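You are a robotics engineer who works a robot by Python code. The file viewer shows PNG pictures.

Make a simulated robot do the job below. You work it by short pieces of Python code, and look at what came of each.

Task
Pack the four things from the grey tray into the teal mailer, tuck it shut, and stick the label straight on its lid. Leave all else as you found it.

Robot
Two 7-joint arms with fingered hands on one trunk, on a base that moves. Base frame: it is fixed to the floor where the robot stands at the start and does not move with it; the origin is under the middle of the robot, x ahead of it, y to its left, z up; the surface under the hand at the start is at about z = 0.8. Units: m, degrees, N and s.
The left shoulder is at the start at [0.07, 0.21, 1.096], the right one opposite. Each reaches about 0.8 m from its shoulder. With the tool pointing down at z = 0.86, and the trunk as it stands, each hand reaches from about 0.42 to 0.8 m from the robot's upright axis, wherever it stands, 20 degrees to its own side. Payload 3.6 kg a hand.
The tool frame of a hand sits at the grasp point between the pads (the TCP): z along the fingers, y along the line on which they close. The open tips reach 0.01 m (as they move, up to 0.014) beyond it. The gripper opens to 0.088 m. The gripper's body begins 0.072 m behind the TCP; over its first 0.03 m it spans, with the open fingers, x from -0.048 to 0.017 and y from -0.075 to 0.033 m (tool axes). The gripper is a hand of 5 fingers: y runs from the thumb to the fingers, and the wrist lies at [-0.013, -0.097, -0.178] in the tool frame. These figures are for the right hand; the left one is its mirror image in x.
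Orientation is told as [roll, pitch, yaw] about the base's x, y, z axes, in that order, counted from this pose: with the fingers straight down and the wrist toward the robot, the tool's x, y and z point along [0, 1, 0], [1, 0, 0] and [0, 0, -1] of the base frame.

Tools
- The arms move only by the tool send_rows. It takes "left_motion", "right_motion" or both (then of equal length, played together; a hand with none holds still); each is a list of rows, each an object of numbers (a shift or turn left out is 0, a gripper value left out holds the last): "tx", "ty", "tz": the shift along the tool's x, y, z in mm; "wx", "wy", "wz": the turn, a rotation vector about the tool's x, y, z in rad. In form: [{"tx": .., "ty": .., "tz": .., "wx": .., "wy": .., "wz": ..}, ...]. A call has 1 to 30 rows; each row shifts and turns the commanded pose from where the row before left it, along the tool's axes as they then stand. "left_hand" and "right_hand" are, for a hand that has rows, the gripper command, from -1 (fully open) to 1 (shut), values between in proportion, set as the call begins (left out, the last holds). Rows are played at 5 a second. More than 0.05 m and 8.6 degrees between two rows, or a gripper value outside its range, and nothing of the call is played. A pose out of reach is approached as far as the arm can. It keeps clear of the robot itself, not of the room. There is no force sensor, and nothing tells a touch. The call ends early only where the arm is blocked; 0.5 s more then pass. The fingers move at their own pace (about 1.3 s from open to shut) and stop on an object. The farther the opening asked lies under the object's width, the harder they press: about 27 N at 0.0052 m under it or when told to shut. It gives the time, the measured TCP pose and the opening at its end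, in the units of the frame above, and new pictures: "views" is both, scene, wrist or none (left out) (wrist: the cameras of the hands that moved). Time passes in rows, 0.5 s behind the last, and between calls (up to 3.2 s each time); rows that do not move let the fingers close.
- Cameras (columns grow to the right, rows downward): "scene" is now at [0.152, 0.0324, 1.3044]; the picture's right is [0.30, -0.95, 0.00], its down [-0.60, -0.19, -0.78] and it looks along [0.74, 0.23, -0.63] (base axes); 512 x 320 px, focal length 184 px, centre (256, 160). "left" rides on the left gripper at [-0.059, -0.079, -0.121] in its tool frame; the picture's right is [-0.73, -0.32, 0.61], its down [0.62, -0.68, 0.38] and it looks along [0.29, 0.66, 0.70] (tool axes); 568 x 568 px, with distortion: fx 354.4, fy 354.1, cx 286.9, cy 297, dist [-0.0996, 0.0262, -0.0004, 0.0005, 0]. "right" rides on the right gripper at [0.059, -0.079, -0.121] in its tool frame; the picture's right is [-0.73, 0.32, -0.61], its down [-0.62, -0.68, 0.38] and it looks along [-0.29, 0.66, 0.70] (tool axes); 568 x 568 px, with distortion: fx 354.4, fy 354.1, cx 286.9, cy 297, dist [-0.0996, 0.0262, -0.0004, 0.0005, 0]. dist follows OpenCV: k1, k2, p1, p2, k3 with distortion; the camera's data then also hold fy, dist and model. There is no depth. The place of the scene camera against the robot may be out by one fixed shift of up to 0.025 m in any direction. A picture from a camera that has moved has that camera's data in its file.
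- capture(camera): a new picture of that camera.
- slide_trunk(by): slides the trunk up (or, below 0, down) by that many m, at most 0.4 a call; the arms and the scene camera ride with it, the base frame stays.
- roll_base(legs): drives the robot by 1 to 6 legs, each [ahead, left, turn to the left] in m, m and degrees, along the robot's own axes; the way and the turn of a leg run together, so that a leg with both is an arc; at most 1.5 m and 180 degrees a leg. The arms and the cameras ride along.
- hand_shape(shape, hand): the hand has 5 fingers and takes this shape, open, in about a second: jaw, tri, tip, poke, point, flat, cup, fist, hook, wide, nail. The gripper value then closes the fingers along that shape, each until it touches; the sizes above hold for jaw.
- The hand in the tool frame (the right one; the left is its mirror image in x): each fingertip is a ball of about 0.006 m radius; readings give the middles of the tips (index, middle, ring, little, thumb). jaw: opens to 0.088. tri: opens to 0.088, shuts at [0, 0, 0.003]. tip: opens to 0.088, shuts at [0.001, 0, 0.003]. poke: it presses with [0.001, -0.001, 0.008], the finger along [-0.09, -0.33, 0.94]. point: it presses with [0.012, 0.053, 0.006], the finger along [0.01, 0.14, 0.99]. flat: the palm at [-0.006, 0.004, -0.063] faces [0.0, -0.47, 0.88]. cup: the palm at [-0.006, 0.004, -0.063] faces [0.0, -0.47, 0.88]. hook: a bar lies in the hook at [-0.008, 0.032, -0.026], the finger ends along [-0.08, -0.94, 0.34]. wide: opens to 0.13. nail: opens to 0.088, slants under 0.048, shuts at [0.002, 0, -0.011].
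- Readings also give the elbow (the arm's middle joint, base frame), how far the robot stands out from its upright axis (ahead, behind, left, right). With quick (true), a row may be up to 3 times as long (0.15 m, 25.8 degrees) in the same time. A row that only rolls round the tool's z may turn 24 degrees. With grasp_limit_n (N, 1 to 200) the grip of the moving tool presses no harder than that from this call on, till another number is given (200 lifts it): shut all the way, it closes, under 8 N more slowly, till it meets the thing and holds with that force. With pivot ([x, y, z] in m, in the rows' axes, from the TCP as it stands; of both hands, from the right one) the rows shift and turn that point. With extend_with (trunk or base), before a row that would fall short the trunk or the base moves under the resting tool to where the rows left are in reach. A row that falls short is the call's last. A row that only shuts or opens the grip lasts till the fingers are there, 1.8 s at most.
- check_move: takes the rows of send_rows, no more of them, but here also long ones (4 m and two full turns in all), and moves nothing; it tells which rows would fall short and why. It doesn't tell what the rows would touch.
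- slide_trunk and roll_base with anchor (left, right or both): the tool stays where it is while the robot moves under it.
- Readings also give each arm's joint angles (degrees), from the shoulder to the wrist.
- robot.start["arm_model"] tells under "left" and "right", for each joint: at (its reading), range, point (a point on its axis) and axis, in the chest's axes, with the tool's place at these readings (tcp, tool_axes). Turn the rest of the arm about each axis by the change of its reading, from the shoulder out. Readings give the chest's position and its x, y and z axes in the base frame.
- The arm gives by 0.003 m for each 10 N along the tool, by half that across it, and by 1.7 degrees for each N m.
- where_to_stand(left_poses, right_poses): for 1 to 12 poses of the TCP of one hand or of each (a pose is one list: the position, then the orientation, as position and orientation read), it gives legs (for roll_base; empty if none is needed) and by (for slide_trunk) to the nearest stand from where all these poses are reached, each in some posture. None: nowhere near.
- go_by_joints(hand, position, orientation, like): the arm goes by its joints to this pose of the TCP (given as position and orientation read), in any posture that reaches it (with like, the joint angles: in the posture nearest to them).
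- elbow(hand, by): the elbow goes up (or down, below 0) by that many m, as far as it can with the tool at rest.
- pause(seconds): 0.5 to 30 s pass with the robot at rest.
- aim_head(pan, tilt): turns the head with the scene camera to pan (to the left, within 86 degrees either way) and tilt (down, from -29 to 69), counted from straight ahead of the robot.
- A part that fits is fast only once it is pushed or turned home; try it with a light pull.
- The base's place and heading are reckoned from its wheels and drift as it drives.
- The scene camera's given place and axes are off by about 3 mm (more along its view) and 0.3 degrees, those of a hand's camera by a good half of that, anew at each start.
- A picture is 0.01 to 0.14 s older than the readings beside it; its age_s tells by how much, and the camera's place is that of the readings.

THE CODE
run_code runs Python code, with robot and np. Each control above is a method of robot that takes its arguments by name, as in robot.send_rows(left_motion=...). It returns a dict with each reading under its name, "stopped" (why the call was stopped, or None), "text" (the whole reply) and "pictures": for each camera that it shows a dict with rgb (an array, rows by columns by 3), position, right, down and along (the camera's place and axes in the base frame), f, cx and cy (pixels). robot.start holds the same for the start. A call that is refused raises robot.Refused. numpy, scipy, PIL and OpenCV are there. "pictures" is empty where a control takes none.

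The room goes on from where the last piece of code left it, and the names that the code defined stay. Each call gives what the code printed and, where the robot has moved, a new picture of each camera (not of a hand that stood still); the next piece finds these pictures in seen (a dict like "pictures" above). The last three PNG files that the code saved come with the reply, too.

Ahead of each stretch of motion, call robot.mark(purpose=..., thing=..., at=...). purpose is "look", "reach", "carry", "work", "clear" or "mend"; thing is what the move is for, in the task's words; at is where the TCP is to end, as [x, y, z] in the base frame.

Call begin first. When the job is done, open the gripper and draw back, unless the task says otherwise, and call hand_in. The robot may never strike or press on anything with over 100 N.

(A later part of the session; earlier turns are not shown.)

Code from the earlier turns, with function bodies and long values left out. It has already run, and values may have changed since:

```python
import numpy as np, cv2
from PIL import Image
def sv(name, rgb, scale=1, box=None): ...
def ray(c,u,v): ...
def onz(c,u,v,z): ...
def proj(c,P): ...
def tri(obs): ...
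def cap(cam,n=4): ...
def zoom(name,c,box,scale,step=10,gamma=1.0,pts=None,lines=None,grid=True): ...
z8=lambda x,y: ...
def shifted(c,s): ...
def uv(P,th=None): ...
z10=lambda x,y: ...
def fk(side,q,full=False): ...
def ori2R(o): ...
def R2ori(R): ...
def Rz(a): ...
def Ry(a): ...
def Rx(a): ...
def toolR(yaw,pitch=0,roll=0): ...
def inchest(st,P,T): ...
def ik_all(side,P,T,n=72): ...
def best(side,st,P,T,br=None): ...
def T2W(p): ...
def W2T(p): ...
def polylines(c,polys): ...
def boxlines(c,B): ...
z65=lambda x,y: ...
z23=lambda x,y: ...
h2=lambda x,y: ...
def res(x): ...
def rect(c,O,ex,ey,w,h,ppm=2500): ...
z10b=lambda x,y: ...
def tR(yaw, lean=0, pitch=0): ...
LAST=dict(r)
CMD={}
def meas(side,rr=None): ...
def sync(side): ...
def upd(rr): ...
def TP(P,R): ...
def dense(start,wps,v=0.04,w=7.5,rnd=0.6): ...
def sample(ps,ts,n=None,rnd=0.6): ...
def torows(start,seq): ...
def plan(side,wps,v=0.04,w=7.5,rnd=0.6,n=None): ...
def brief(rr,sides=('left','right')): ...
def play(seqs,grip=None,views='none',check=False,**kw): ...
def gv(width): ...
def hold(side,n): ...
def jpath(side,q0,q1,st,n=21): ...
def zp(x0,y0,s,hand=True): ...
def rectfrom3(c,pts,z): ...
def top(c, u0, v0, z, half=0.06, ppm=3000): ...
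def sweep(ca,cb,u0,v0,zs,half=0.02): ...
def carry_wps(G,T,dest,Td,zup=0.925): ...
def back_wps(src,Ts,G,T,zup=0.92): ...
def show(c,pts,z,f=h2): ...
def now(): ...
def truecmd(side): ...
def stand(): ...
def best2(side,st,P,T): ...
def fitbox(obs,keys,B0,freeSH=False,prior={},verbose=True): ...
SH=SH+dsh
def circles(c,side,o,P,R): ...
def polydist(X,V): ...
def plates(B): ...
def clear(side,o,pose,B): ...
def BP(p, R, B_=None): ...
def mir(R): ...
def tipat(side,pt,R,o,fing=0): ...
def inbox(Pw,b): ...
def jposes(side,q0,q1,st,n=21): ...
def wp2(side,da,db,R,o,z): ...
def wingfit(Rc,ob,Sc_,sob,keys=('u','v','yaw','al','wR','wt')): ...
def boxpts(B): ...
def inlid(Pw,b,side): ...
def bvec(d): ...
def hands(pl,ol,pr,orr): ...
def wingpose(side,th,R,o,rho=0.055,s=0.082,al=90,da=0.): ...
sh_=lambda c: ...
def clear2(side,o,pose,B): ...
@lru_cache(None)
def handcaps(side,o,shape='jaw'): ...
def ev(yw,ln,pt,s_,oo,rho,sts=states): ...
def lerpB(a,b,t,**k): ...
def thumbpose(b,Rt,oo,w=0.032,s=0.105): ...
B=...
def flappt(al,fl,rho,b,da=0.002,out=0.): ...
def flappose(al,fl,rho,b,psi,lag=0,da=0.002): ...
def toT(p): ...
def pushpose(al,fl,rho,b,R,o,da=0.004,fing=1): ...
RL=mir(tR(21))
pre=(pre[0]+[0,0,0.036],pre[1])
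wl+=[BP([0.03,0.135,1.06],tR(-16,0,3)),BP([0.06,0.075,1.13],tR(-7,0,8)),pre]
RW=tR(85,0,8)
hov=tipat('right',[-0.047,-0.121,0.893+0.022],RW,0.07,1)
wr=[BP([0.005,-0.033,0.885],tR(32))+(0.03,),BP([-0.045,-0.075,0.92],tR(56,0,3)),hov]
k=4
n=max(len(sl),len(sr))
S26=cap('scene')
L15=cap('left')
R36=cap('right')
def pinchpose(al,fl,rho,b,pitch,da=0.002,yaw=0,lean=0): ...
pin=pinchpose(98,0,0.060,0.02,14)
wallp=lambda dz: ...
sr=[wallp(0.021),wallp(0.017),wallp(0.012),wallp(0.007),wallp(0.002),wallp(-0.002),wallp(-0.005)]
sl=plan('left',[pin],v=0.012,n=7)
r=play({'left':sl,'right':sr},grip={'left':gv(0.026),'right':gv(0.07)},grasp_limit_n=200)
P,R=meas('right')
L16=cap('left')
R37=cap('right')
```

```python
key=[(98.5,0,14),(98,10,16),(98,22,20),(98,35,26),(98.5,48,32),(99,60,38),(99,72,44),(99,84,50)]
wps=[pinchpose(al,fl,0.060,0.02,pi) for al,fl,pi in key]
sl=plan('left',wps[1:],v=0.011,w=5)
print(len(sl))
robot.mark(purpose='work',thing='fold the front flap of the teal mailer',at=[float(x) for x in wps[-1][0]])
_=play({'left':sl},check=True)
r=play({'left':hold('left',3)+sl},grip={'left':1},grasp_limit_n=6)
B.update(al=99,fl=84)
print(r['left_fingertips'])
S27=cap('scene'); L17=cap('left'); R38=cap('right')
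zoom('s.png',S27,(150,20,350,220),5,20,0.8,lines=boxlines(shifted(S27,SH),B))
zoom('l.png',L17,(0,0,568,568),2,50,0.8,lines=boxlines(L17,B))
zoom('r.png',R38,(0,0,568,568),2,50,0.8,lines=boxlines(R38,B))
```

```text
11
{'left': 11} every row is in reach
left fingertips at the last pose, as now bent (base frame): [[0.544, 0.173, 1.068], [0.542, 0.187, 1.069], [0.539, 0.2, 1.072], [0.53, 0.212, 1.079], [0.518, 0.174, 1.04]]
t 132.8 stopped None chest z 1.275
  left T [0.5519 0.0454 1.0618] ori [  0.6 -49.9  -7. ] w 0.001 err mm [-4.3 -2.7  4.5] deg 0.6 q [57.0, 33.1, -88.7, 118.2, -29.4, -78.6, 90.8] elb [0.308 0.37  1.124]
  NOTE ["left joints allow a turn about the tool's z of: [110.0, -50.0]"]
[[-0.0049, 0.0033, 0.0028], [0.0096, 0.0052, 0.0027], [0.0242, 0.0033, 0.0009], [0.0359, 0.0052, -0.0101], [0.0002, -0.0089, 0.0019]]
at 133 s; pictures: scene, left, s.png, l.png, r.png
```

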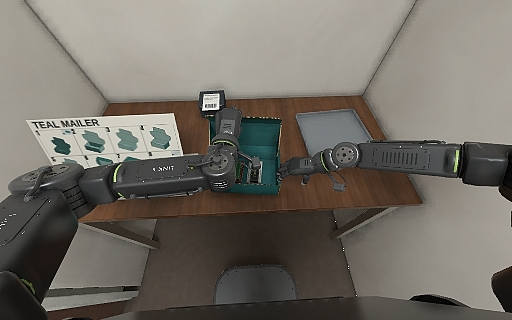

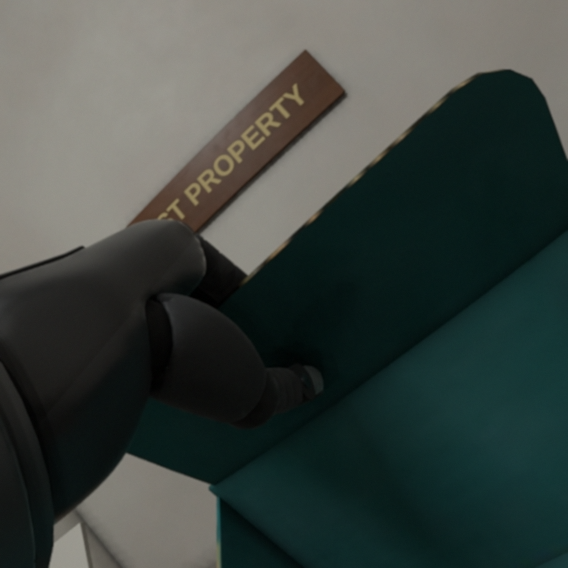

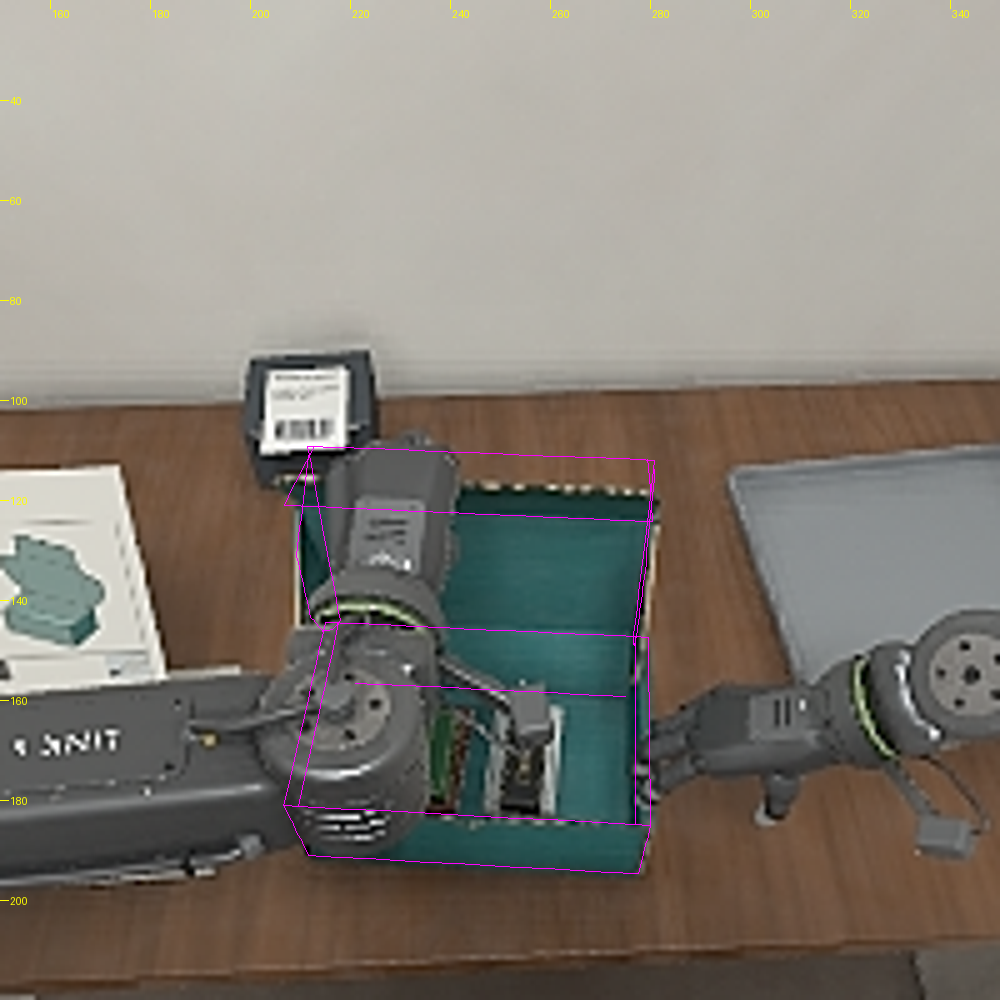

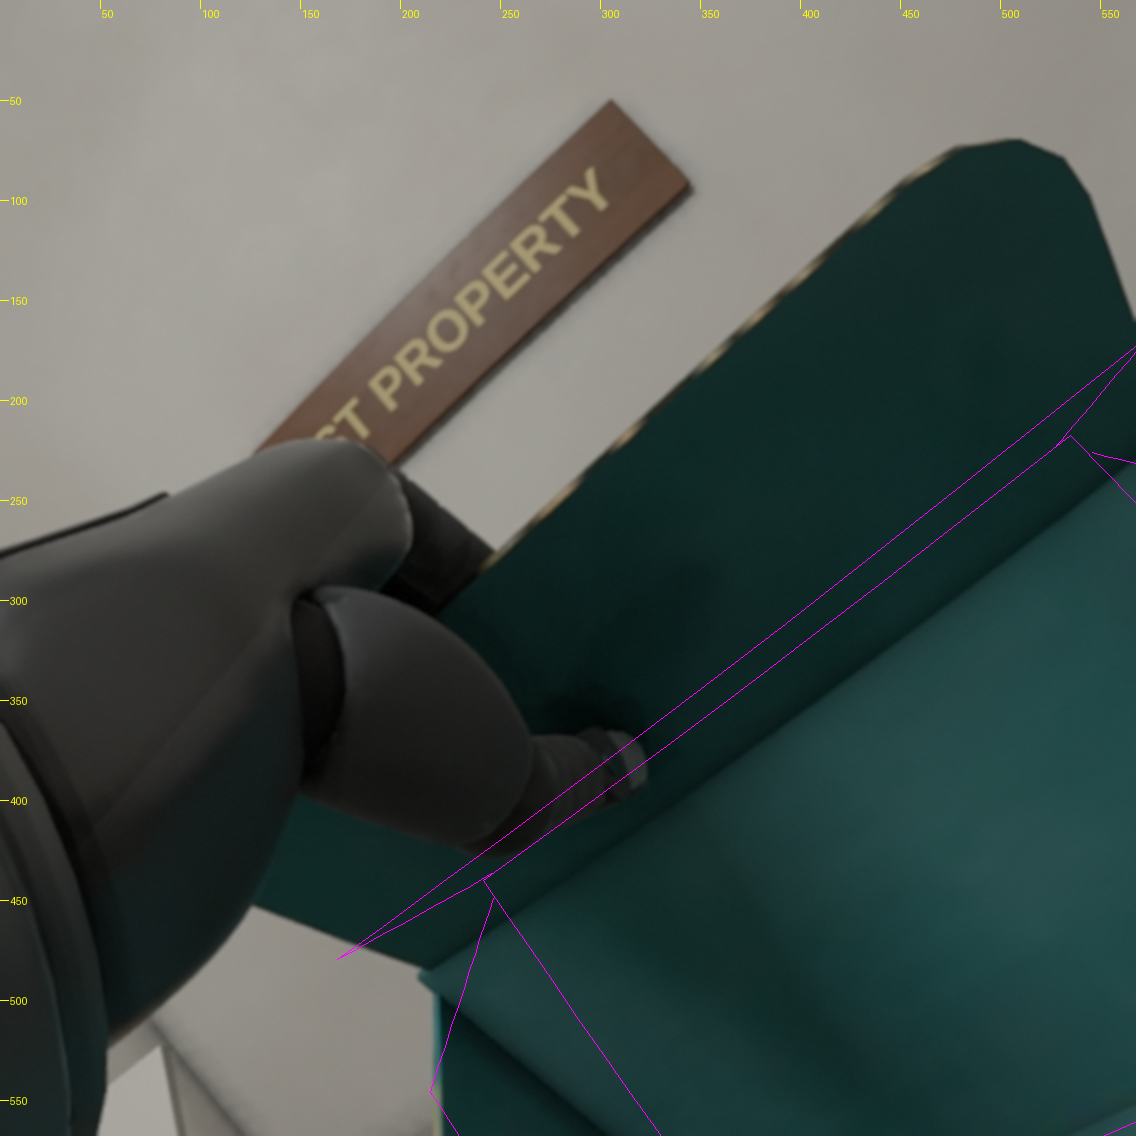

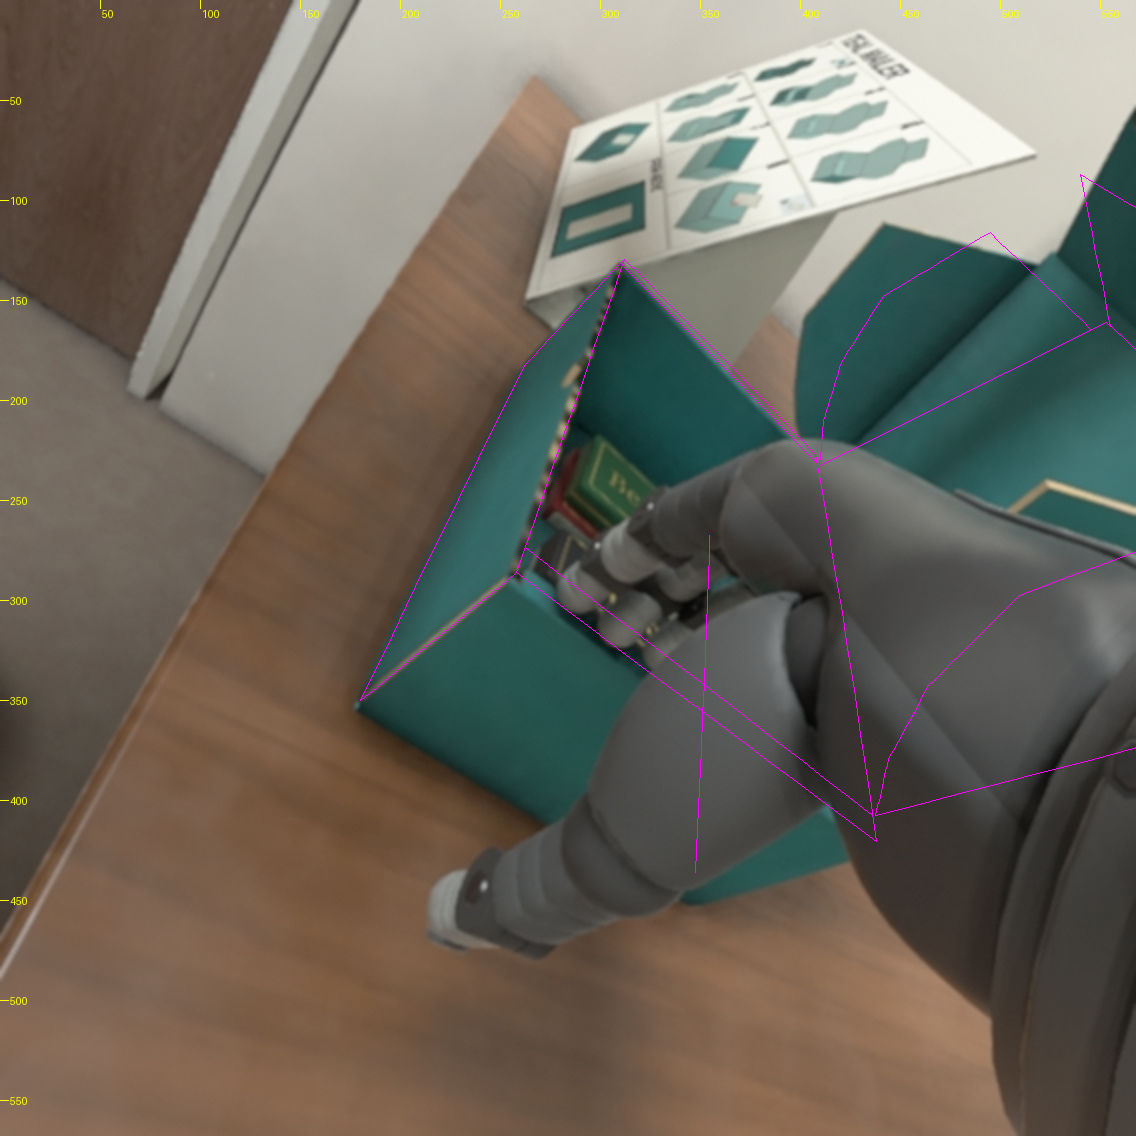

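```python
obs=[(L17,{'frL':h2(428,968),('frL','frR'):[h2(700,771),h2(900,630),h2(1130,466)],('ftL','ftR'):[h2(495,568),h2(700,376),h2(945,158)],('frL','ftL'):[h2(255,906)]}),
     (R38,{'tipL':h2(884,222),'frL':h2(1060,255),('frL','ftL'):[h2(1135,108)],'tipR':h2(1047,483)})]
B1,_=fitbox(obs,['al','fl','da','wL','wR'],dict(B,al=80,fl=30))
print(truecmd('left'))
P,R=meas('left'); print([inbox(P+R@np.array(f),B).round(4) for f in LAST['left_fingertips']])
p=boxpts(B1); print({k:inbox(p[k],B).round(4) for k in('frL','ftL')})
for k in ('frL','ftL'):
    x=inbox(p[k],B); x[1]=0.02; print(k,(R.T@(BP(x,np.eye(3))[0]-P)).round(4))
zoom('l.png',L17,(0,0,568,568),2,50,0.6,lines=boxlines(L17,B1))
zoom('r.png',R38,(284,0,568,284),4,50,0.6,lines=boxlines(R38,B1))
```

```text
{'al': 77.0971, 'fl': 19.6807, 'da': 0.0097, 'wL': 95.7902, 'wR': 92.5221} [] res [ 1.   1.  -3.4 -2.5 -0.4 -0.3 -1.  -0.3 -1.8  1.  -0.7 -0.7 -1.3 -0.5
  1.4 -0.5]
[-0.6224 -0.9145 -1.0216]
[array([0.0448, 0.0119, 1.0625]), array([0.0461, 0.0264, 1.0641]), array([0.0436, 0.041 , 1.0639]), array([0.0365, 0.0527, 1.0725]), array([0.0363, 0.0171, 1.0538])]
{'frL': array([0.0538, 0.1074, 1.0364]), 'ftL': array([0.0133, 0.1074, 1.0998])}
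frL [ 0.0031 -0.0109  0.0265]
ftL [ 0.0032  0.0115 -0.0454]
at 133 s; pictures: scene, l.png, r.png
```

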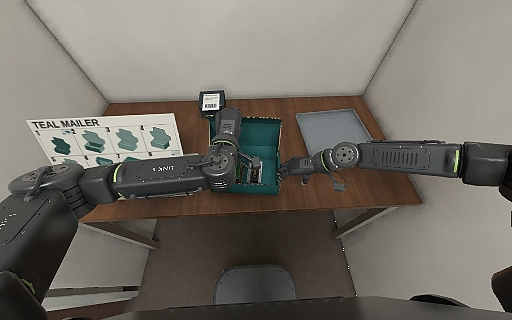

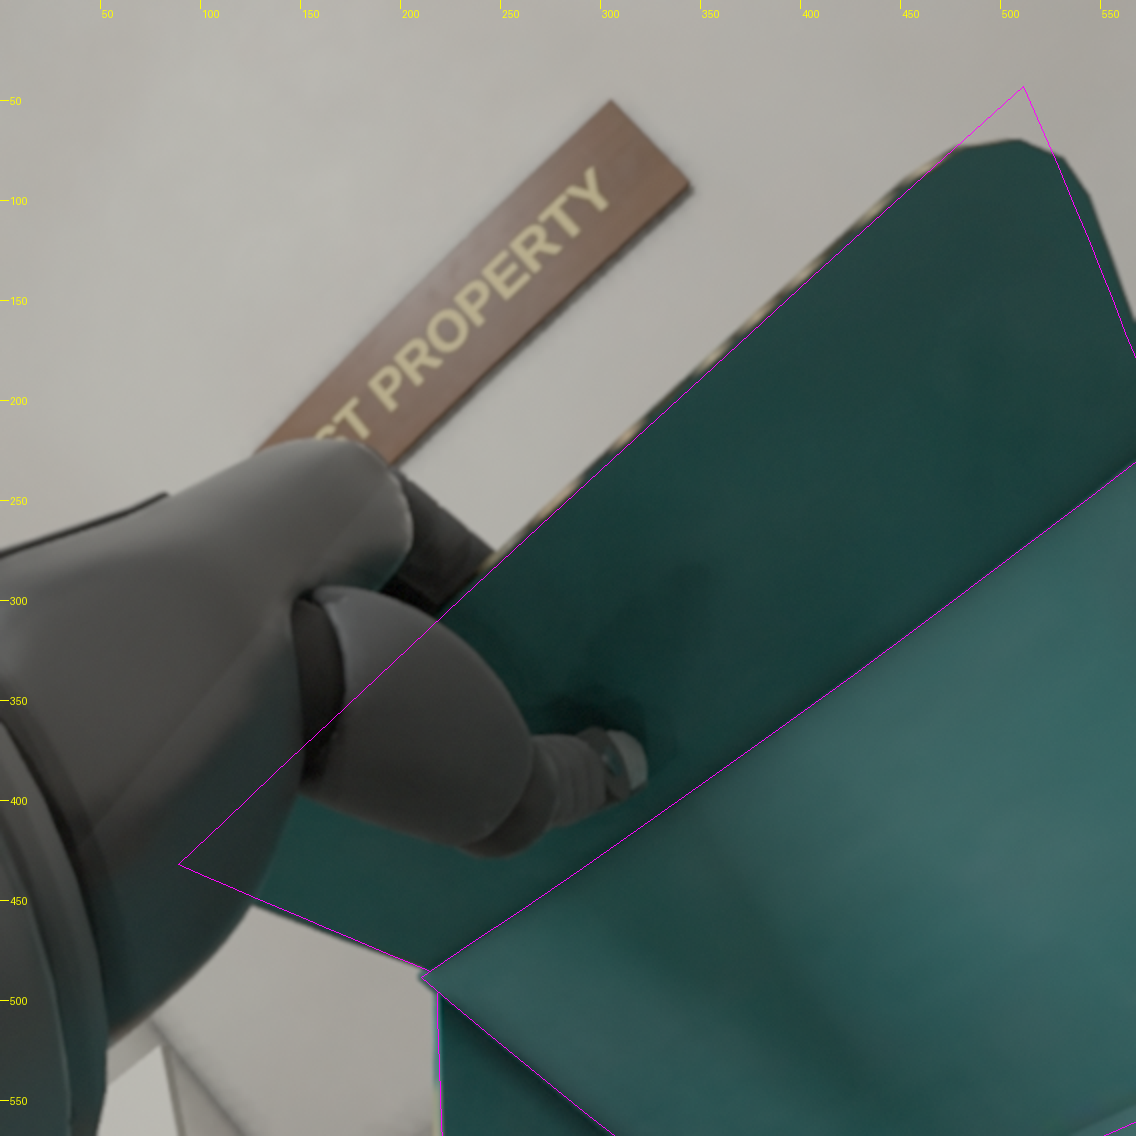

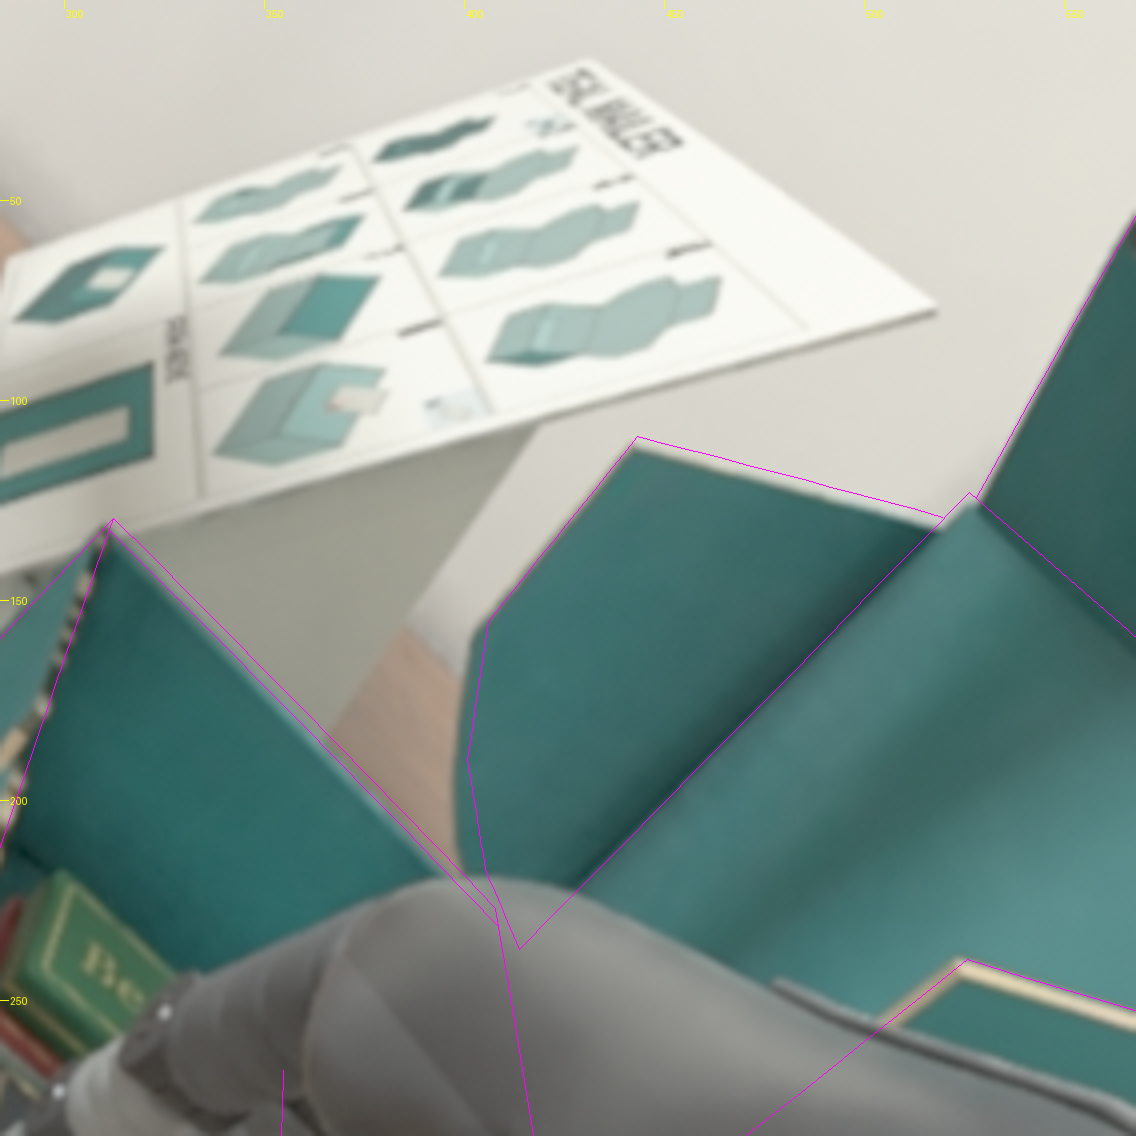

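```python
B.update(al=B1['al'],fl=B1['fl'],wL=95,wR=93)
P,R=meas('left')
tgt=pinchpose(87,20,0.060,0.02,48,da=0.004)
mid=(P+bvec([-0.006,0,0.012]),R)
sl=hold('left',1)+plan('left',[mid,tgt],v=0.014)
print([inbox(p[0],B).round(3) for p in sl])
rr=play({'left':sl},check=True)
```

```text
[array([0.045, 0.02 , 1.057]), array([0.044, 0.02 , 1.059]), array([0.039, 0.018, 1.066]), array([0.038, 0.018, 1.078]), array([0.044, 0.019, 1.089]), array([0.049, 0.02 , 1.096]), array([0.05 , 0.02 , 1.098])]
{'left': 7} every row is in reach
left fingertips at the last pose, as now bent (base frame): [[0.539, 0.172, 1.097], [0.539, 0.187, 1.099], [0.534, 0.2, 1.099], [0.526, 0.211, 1.108], [0.53, 0.176, 1.089]]
at 133 s; pictures: scene
```

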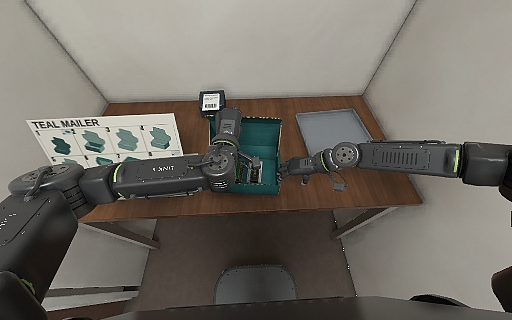

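```python
robot.mark(purpose='mend',thing='grip on the front flap of the teal mailer',at=[float(x) for x in tgt[0]])
r=play({'left':sl},grip={'left':gv(0.018)})
B.update(al=87,fl=20,da=0.004)
print(r['left_fingertips'],truecmd('left'),truecmd('right'))
P,R=meas('right'); print(W2T(P-CMD['right'][0])*1000)
S28=cap('scene'); L18=cap('left'); R39=cap('right')
zoom('s.png',S28,(150,20,350,220),5,20,0.8,lines=boxlines(shifted(S28,SH),B))
zoom('l.png',L18,(0,0,568,568),2,50,0.6,lines=boxlines(L18,B))
zoom('r.png',R39,(0,0,568,568),2,50,0.7,lines=boxlines(R39,B))
```

```text
t 135.6 stopped None chest z 1.2724
  left T [0.5605 0.0473 1.0971] ori [  0.1 -47.9  -6.7] w 0.0174 err mm [-1.1 -0.3 -0.8] deg 0.5 q [50.1, 31.7, -73.0, 121.0, -23.7, -75.5, 76.9] elb [0.293 0.359 1.1  ]
  NOTE ["left joints allow a turn about the tool's z of: [110.0, -40.0]"]
[[-0.0042, 0.0147, 0.0028], [0.0104, 0.0151, 0.0036], [0.0228, 0.0152, -0.0007], [0.0362, 0.0164, -0.0102], [0.0, -0.0158, 0.0029]] [-0.4916 -1.362  -0.9359] [-0.8301 -0.348  -0.3673]
[-1.0935  0.1398  5.0353]
at 136 s; pictures: scene, left, s.png, l.png, r.png
```

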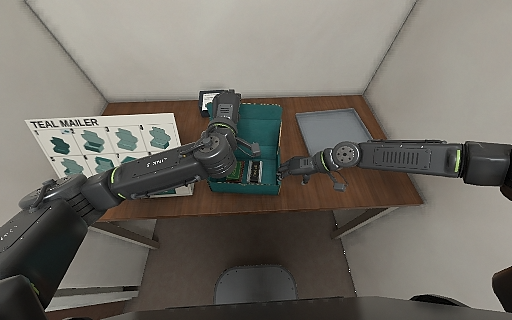

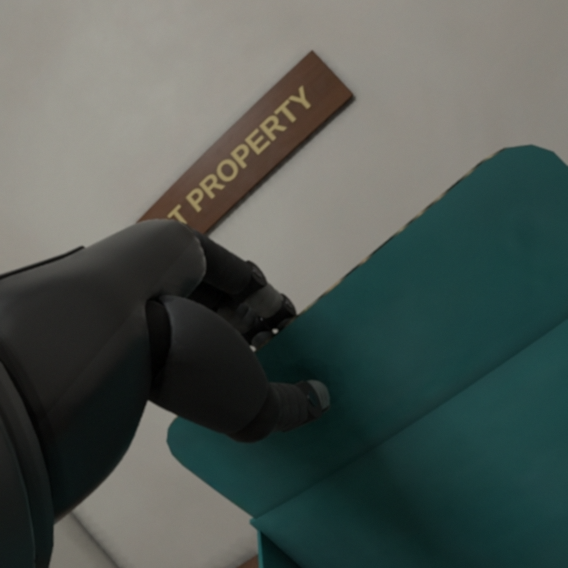

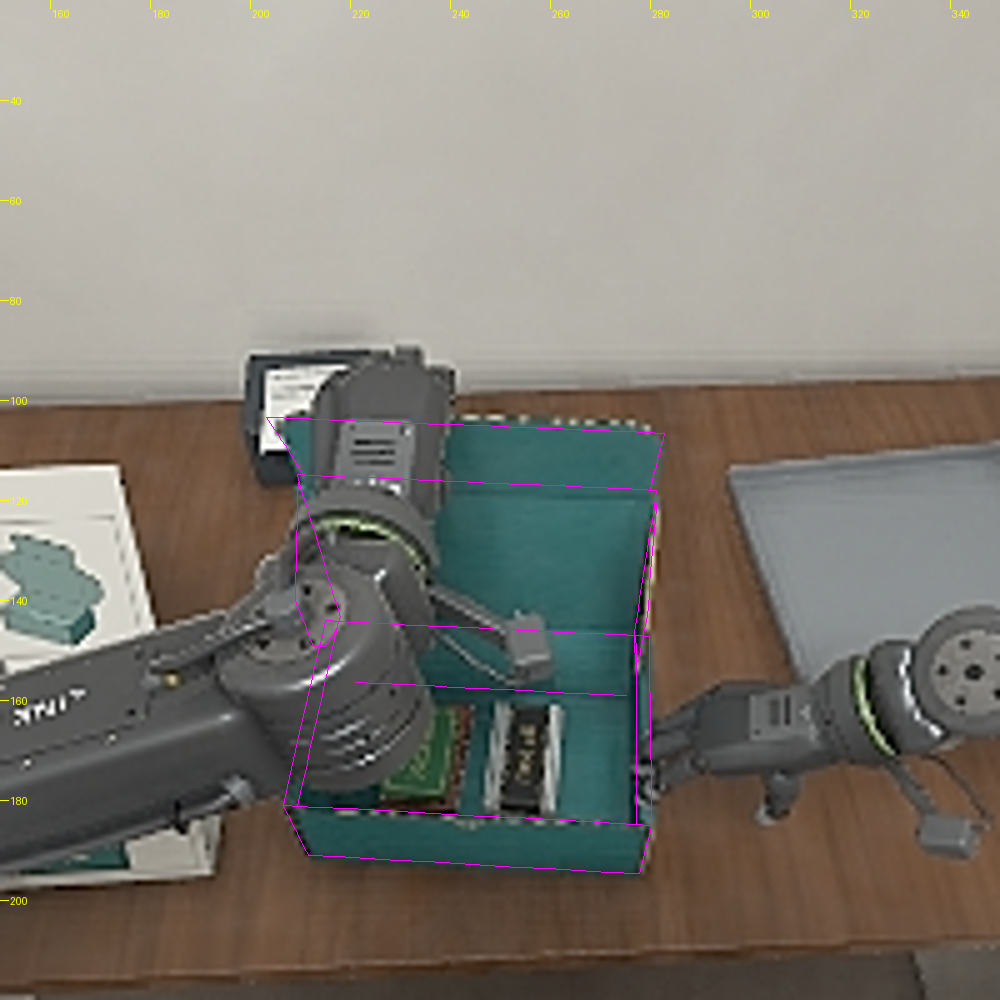

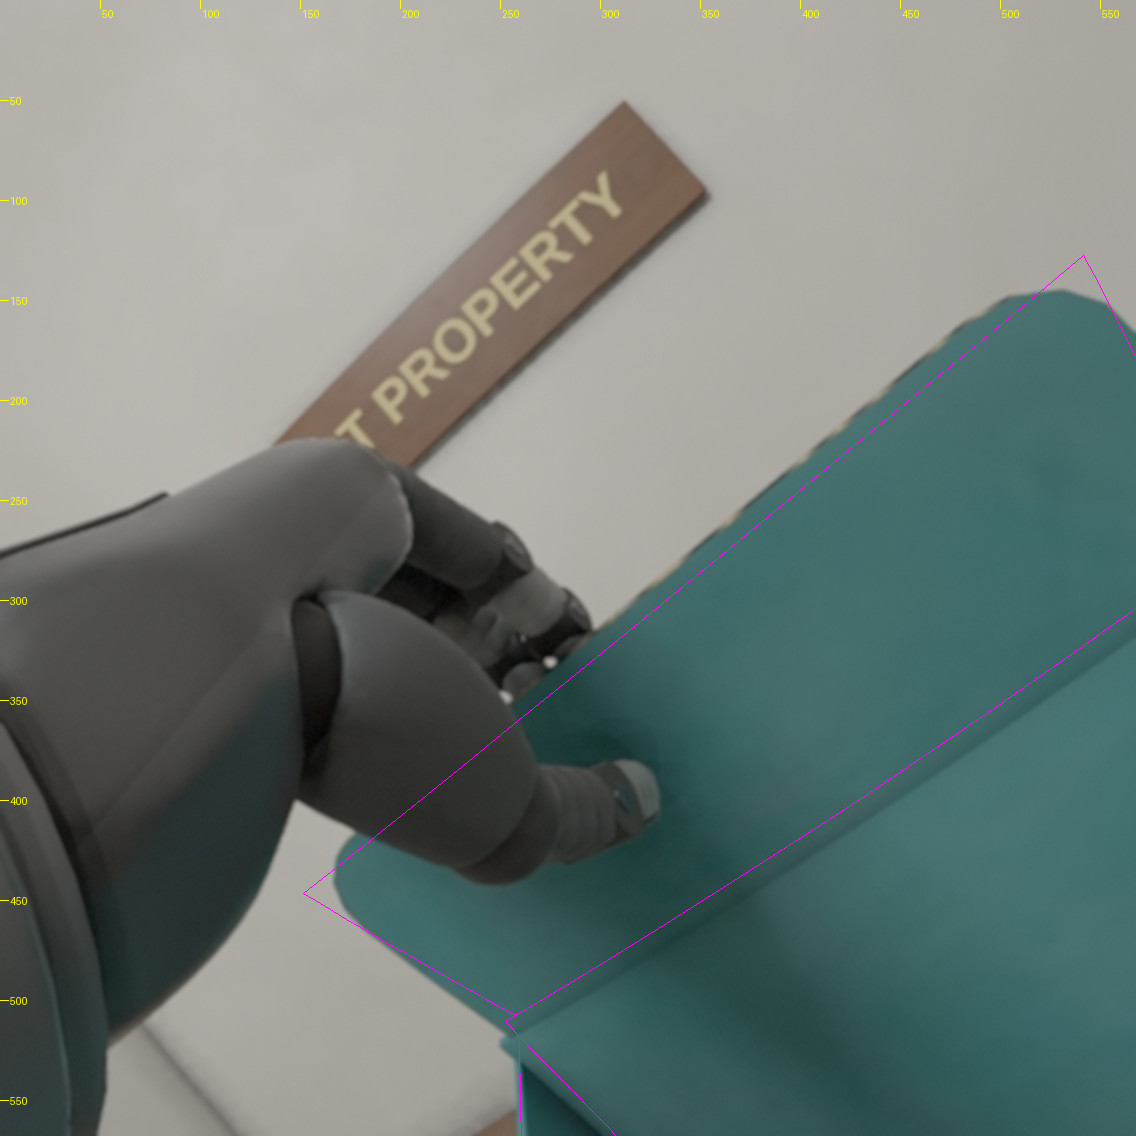

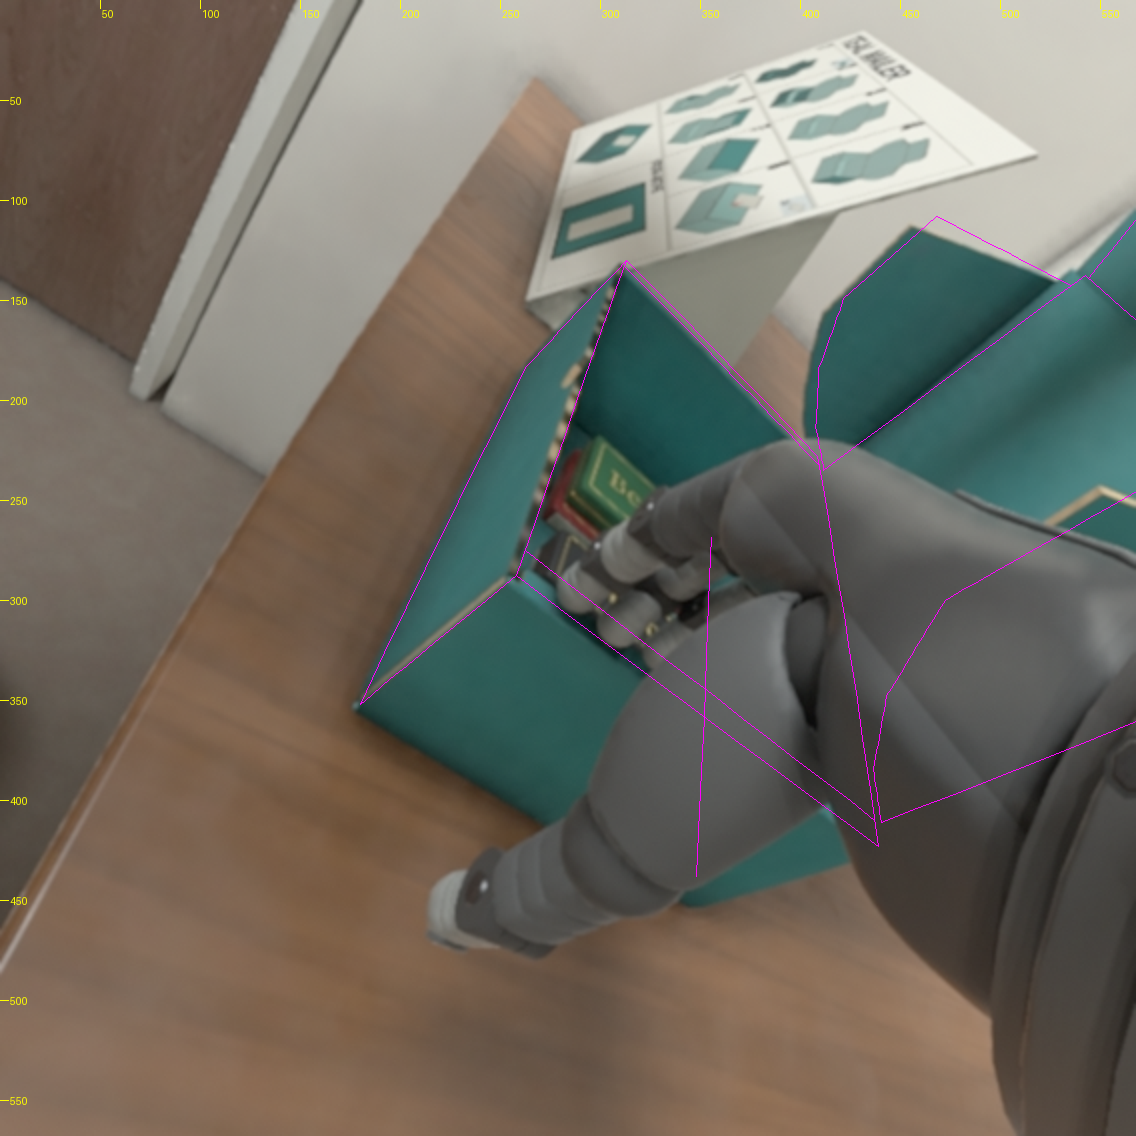

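```python
obs=[(L18,{'frL':h2(512,1035),('frL','frR'):[h2(750,903),h2(1130,632)],('ftL','ftR'):[h2(620,615),h2(800,465),h2(1000,302)],('frL','ftL'):[h2(370,933)]}),
     (R39,{'tipL':h2(912,226),'frL':h2(1076,272),('frL','ftL'):[h2(1135,210)],'tipR':h2(1101,487)})]
B1,_=fitbox(obs,['al','fl','da','wL','wR','Ls'],dict(B,al=84,fl=10))
P,R=meas('left'); p=boxpts(B1)
for k in ('frL','ftL'):
    x=inbox(p[k],B); x[1]=0.02; print(k,x.round(4),(R.T@(BP(x,np.eye(3))[0]-P)).round(4))
```

```text
{'al': 80.945, 'fl': 5.1467, 'da': 0.0126, 'wL': 92.9769, 'wR': 95.7816, 'Ls': 0.1547} [] res [-0.7  0.4  2.6 -1.  -0.6 -0.7  0.2 -0.5  0.4 -0.3  1.3 -1.2 -0.5 -0.2
  0.1]
frL [0.0667 0.02   1.0398] [ 0.0005 -0.0307  0.0516]
ftL [0.0483 0.02   1.1127] [ 0.0004  0.0111 -0.011 ]
at 136 s; pictures: none, as the robot has not moved
```

```python
def side_by(name,items,box,scale,gamma=0.7):
    ims=[]
    for c,ln in items:
        zoom('_t.png',c,box,scale,10,gamma,lines=ln); ims.append(np.array(Image.open('_t.png')))
    Image.fromarray(np.concatenate(ims,1)).save(name)
side_by('a.png',[(R37,None),(R38,None),(R39,None)],(370,370,450,470),6,0.6)
side_by('b.png',[(S26,None),(S27,None),(S28,None)],(250,110,300,170),10,0.7)
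side_by('c.png',[(R37,None),(R38,None),(R39,None)],(380,170,460,250),6,0.6)
import os; os.remove('_t.png')
```

```text
at 136 s; pictures: a.png, b.png, c.png
```

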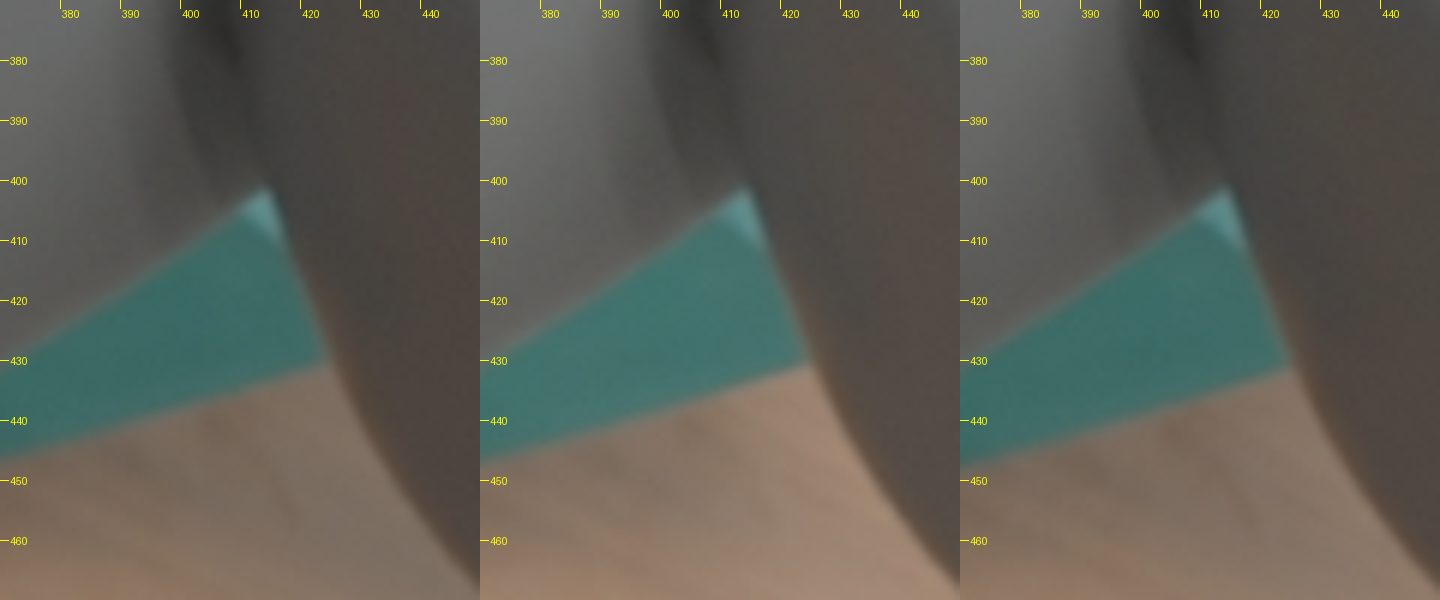

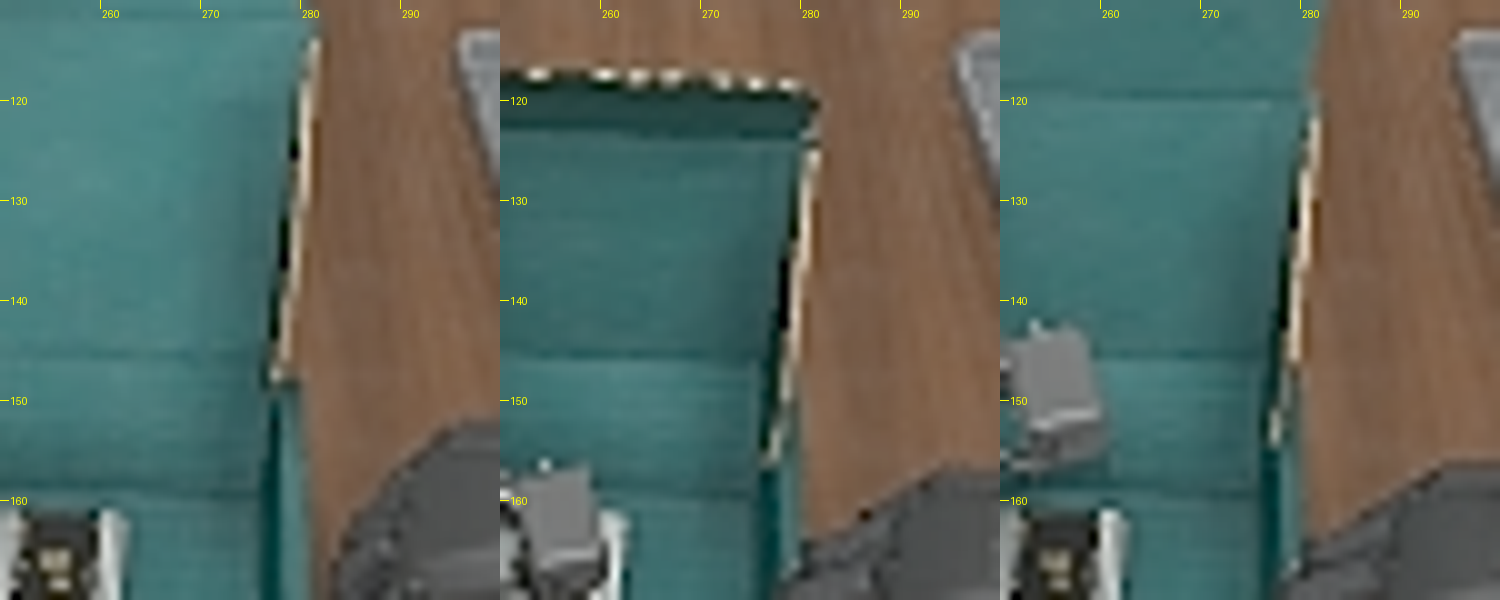

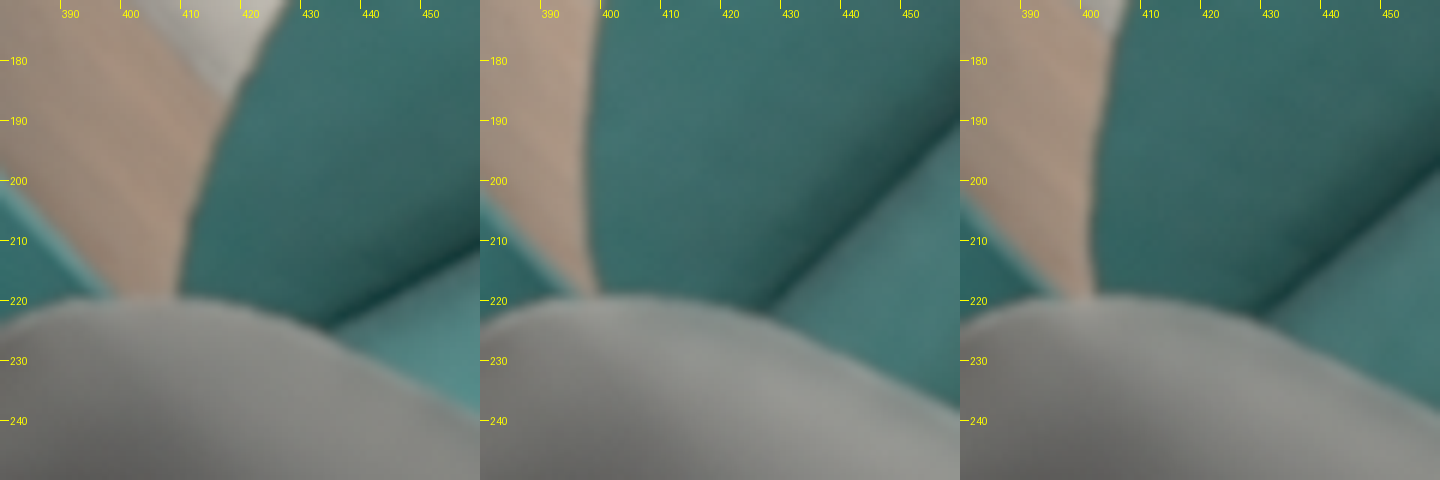

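```python
B2,_=fitbox(obs,['al','fl','Hh','wL','wR'],dict(B,al=84,fl=10,da=0.005))
print(inbox(meas('left')[0],B))
def pinchpose(al,fl,rho,b,pitch,da=0.005,yaw=0,lean=0):
    R=tR(yaw,lean,pitch); return BP(flappt(al,fl,rho,b,da,out=0.0015)+[0,0,0.001]-R@[0,0,0.003],R)
key=[(83,10,48),(86,20,48),(89,32,48),(92,46,49),(94,60,52),(95,73,56),(95,85,60)]
wps=[pinchpose(al,fl,0.057,0.02,pi) for al,fl,pi in key]
print([inbox(p[0],B).round(3) for p in wps])
sl=[wps[0]]*3+sample(*dense(wps[0],wps[1:],0.007,5),None,0.6)
print(len(sl))
rr=play({'left':sl},check=True)
```

```text
{'al': 82.9349, 'fl': 3.753, 'Hh': 0.0826, 'wL': 100.3141, 'wR': 91.4342} [] res [-0.6  2.6  0.3 -3.7 -0.8 -0.9 -0.  -1.   1.9 -1.2  0.1 -1.6 -0.2  3.
 -0.9]
[0.049  0.0196 1.0971]
[array([0.047, 0.02 , 1.097]), array([0.049, 0.02 , 1.096]), array([0.049, 0.02 , 1.092]), array([0.048, 0.02 , 1.085]), array([0.045, 0.02 , 1.076]), array([0.042, 0.02 , 1.065]), array([0.038, 0.02 , 1.054])]
12
{'left': 12} every row is in reach
left fingertips at the last pose, as now bent (base frame): [[0.534, 0.171, 1.064], [0.532, 0.186, 1.064], [0.527, 0.199, 1.066], [0.518, 0.211, 1.073], [0.518, 0.174, 1.038]]
at 136 s; pictures: scene
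```

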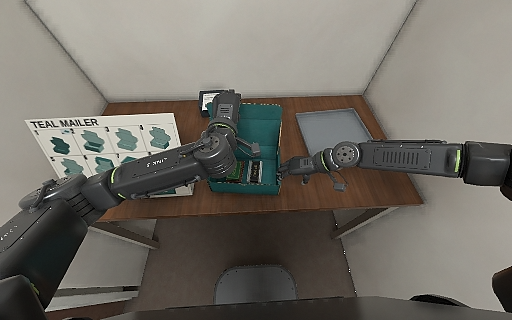

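```python
sl=[wps[0]]*3+[wps[1],wps[2],pinchpose(90.5,39,0.057,0.02,48.5),wps[3]]
robot.mark(purpose='work',thing='fold the front flap of the teal mailer',at=[float(x) for x in wps[3][0]])
r=play({'left':sl},grip={'left':1},grasp_limit_n=200)
B.update(al=92,fl=46,da=0.005)
print(r['left_fingertips'],truecmd('left'))
L19=cap('left'); R40=cap('right')
zoom('l.png',L19,(0,0,568,568),2,50,0.6,lines=boxlines(L19,B))
zoom('r.png',R40,(0,0,568,568),2,50,0.7,lines=boxlines(R40,B))
```

```text
t 137.6 stopped None chest z 1.274
  left T [0.5561 0.047  1.0897] ori [  0.5 -49.3  -6.8] w 0.0 err mm [-3.4 -0.8  4.5] deg 0.5 q [40.6, 29.2, -65.4, 120.7, -29.1, -71.6, 71.0] elb [0.27  0.354 1.067]
  NOTE ["left joints allow a turn about the tool's z of: [110.0, -50.0]"]
[[-0.0045, 0.0044, 0.0027], [0.0116, 0.0045, 0.0029], [0.0247, 0.0061, 0.0016], [0.0359, 0.0119, -0.01], [-0.0007, -0.0038, 0.0012]] [-0.4288 -1.0613 -0.7464]
at 138 s; pictures: scene, left, l.png, r.png
```

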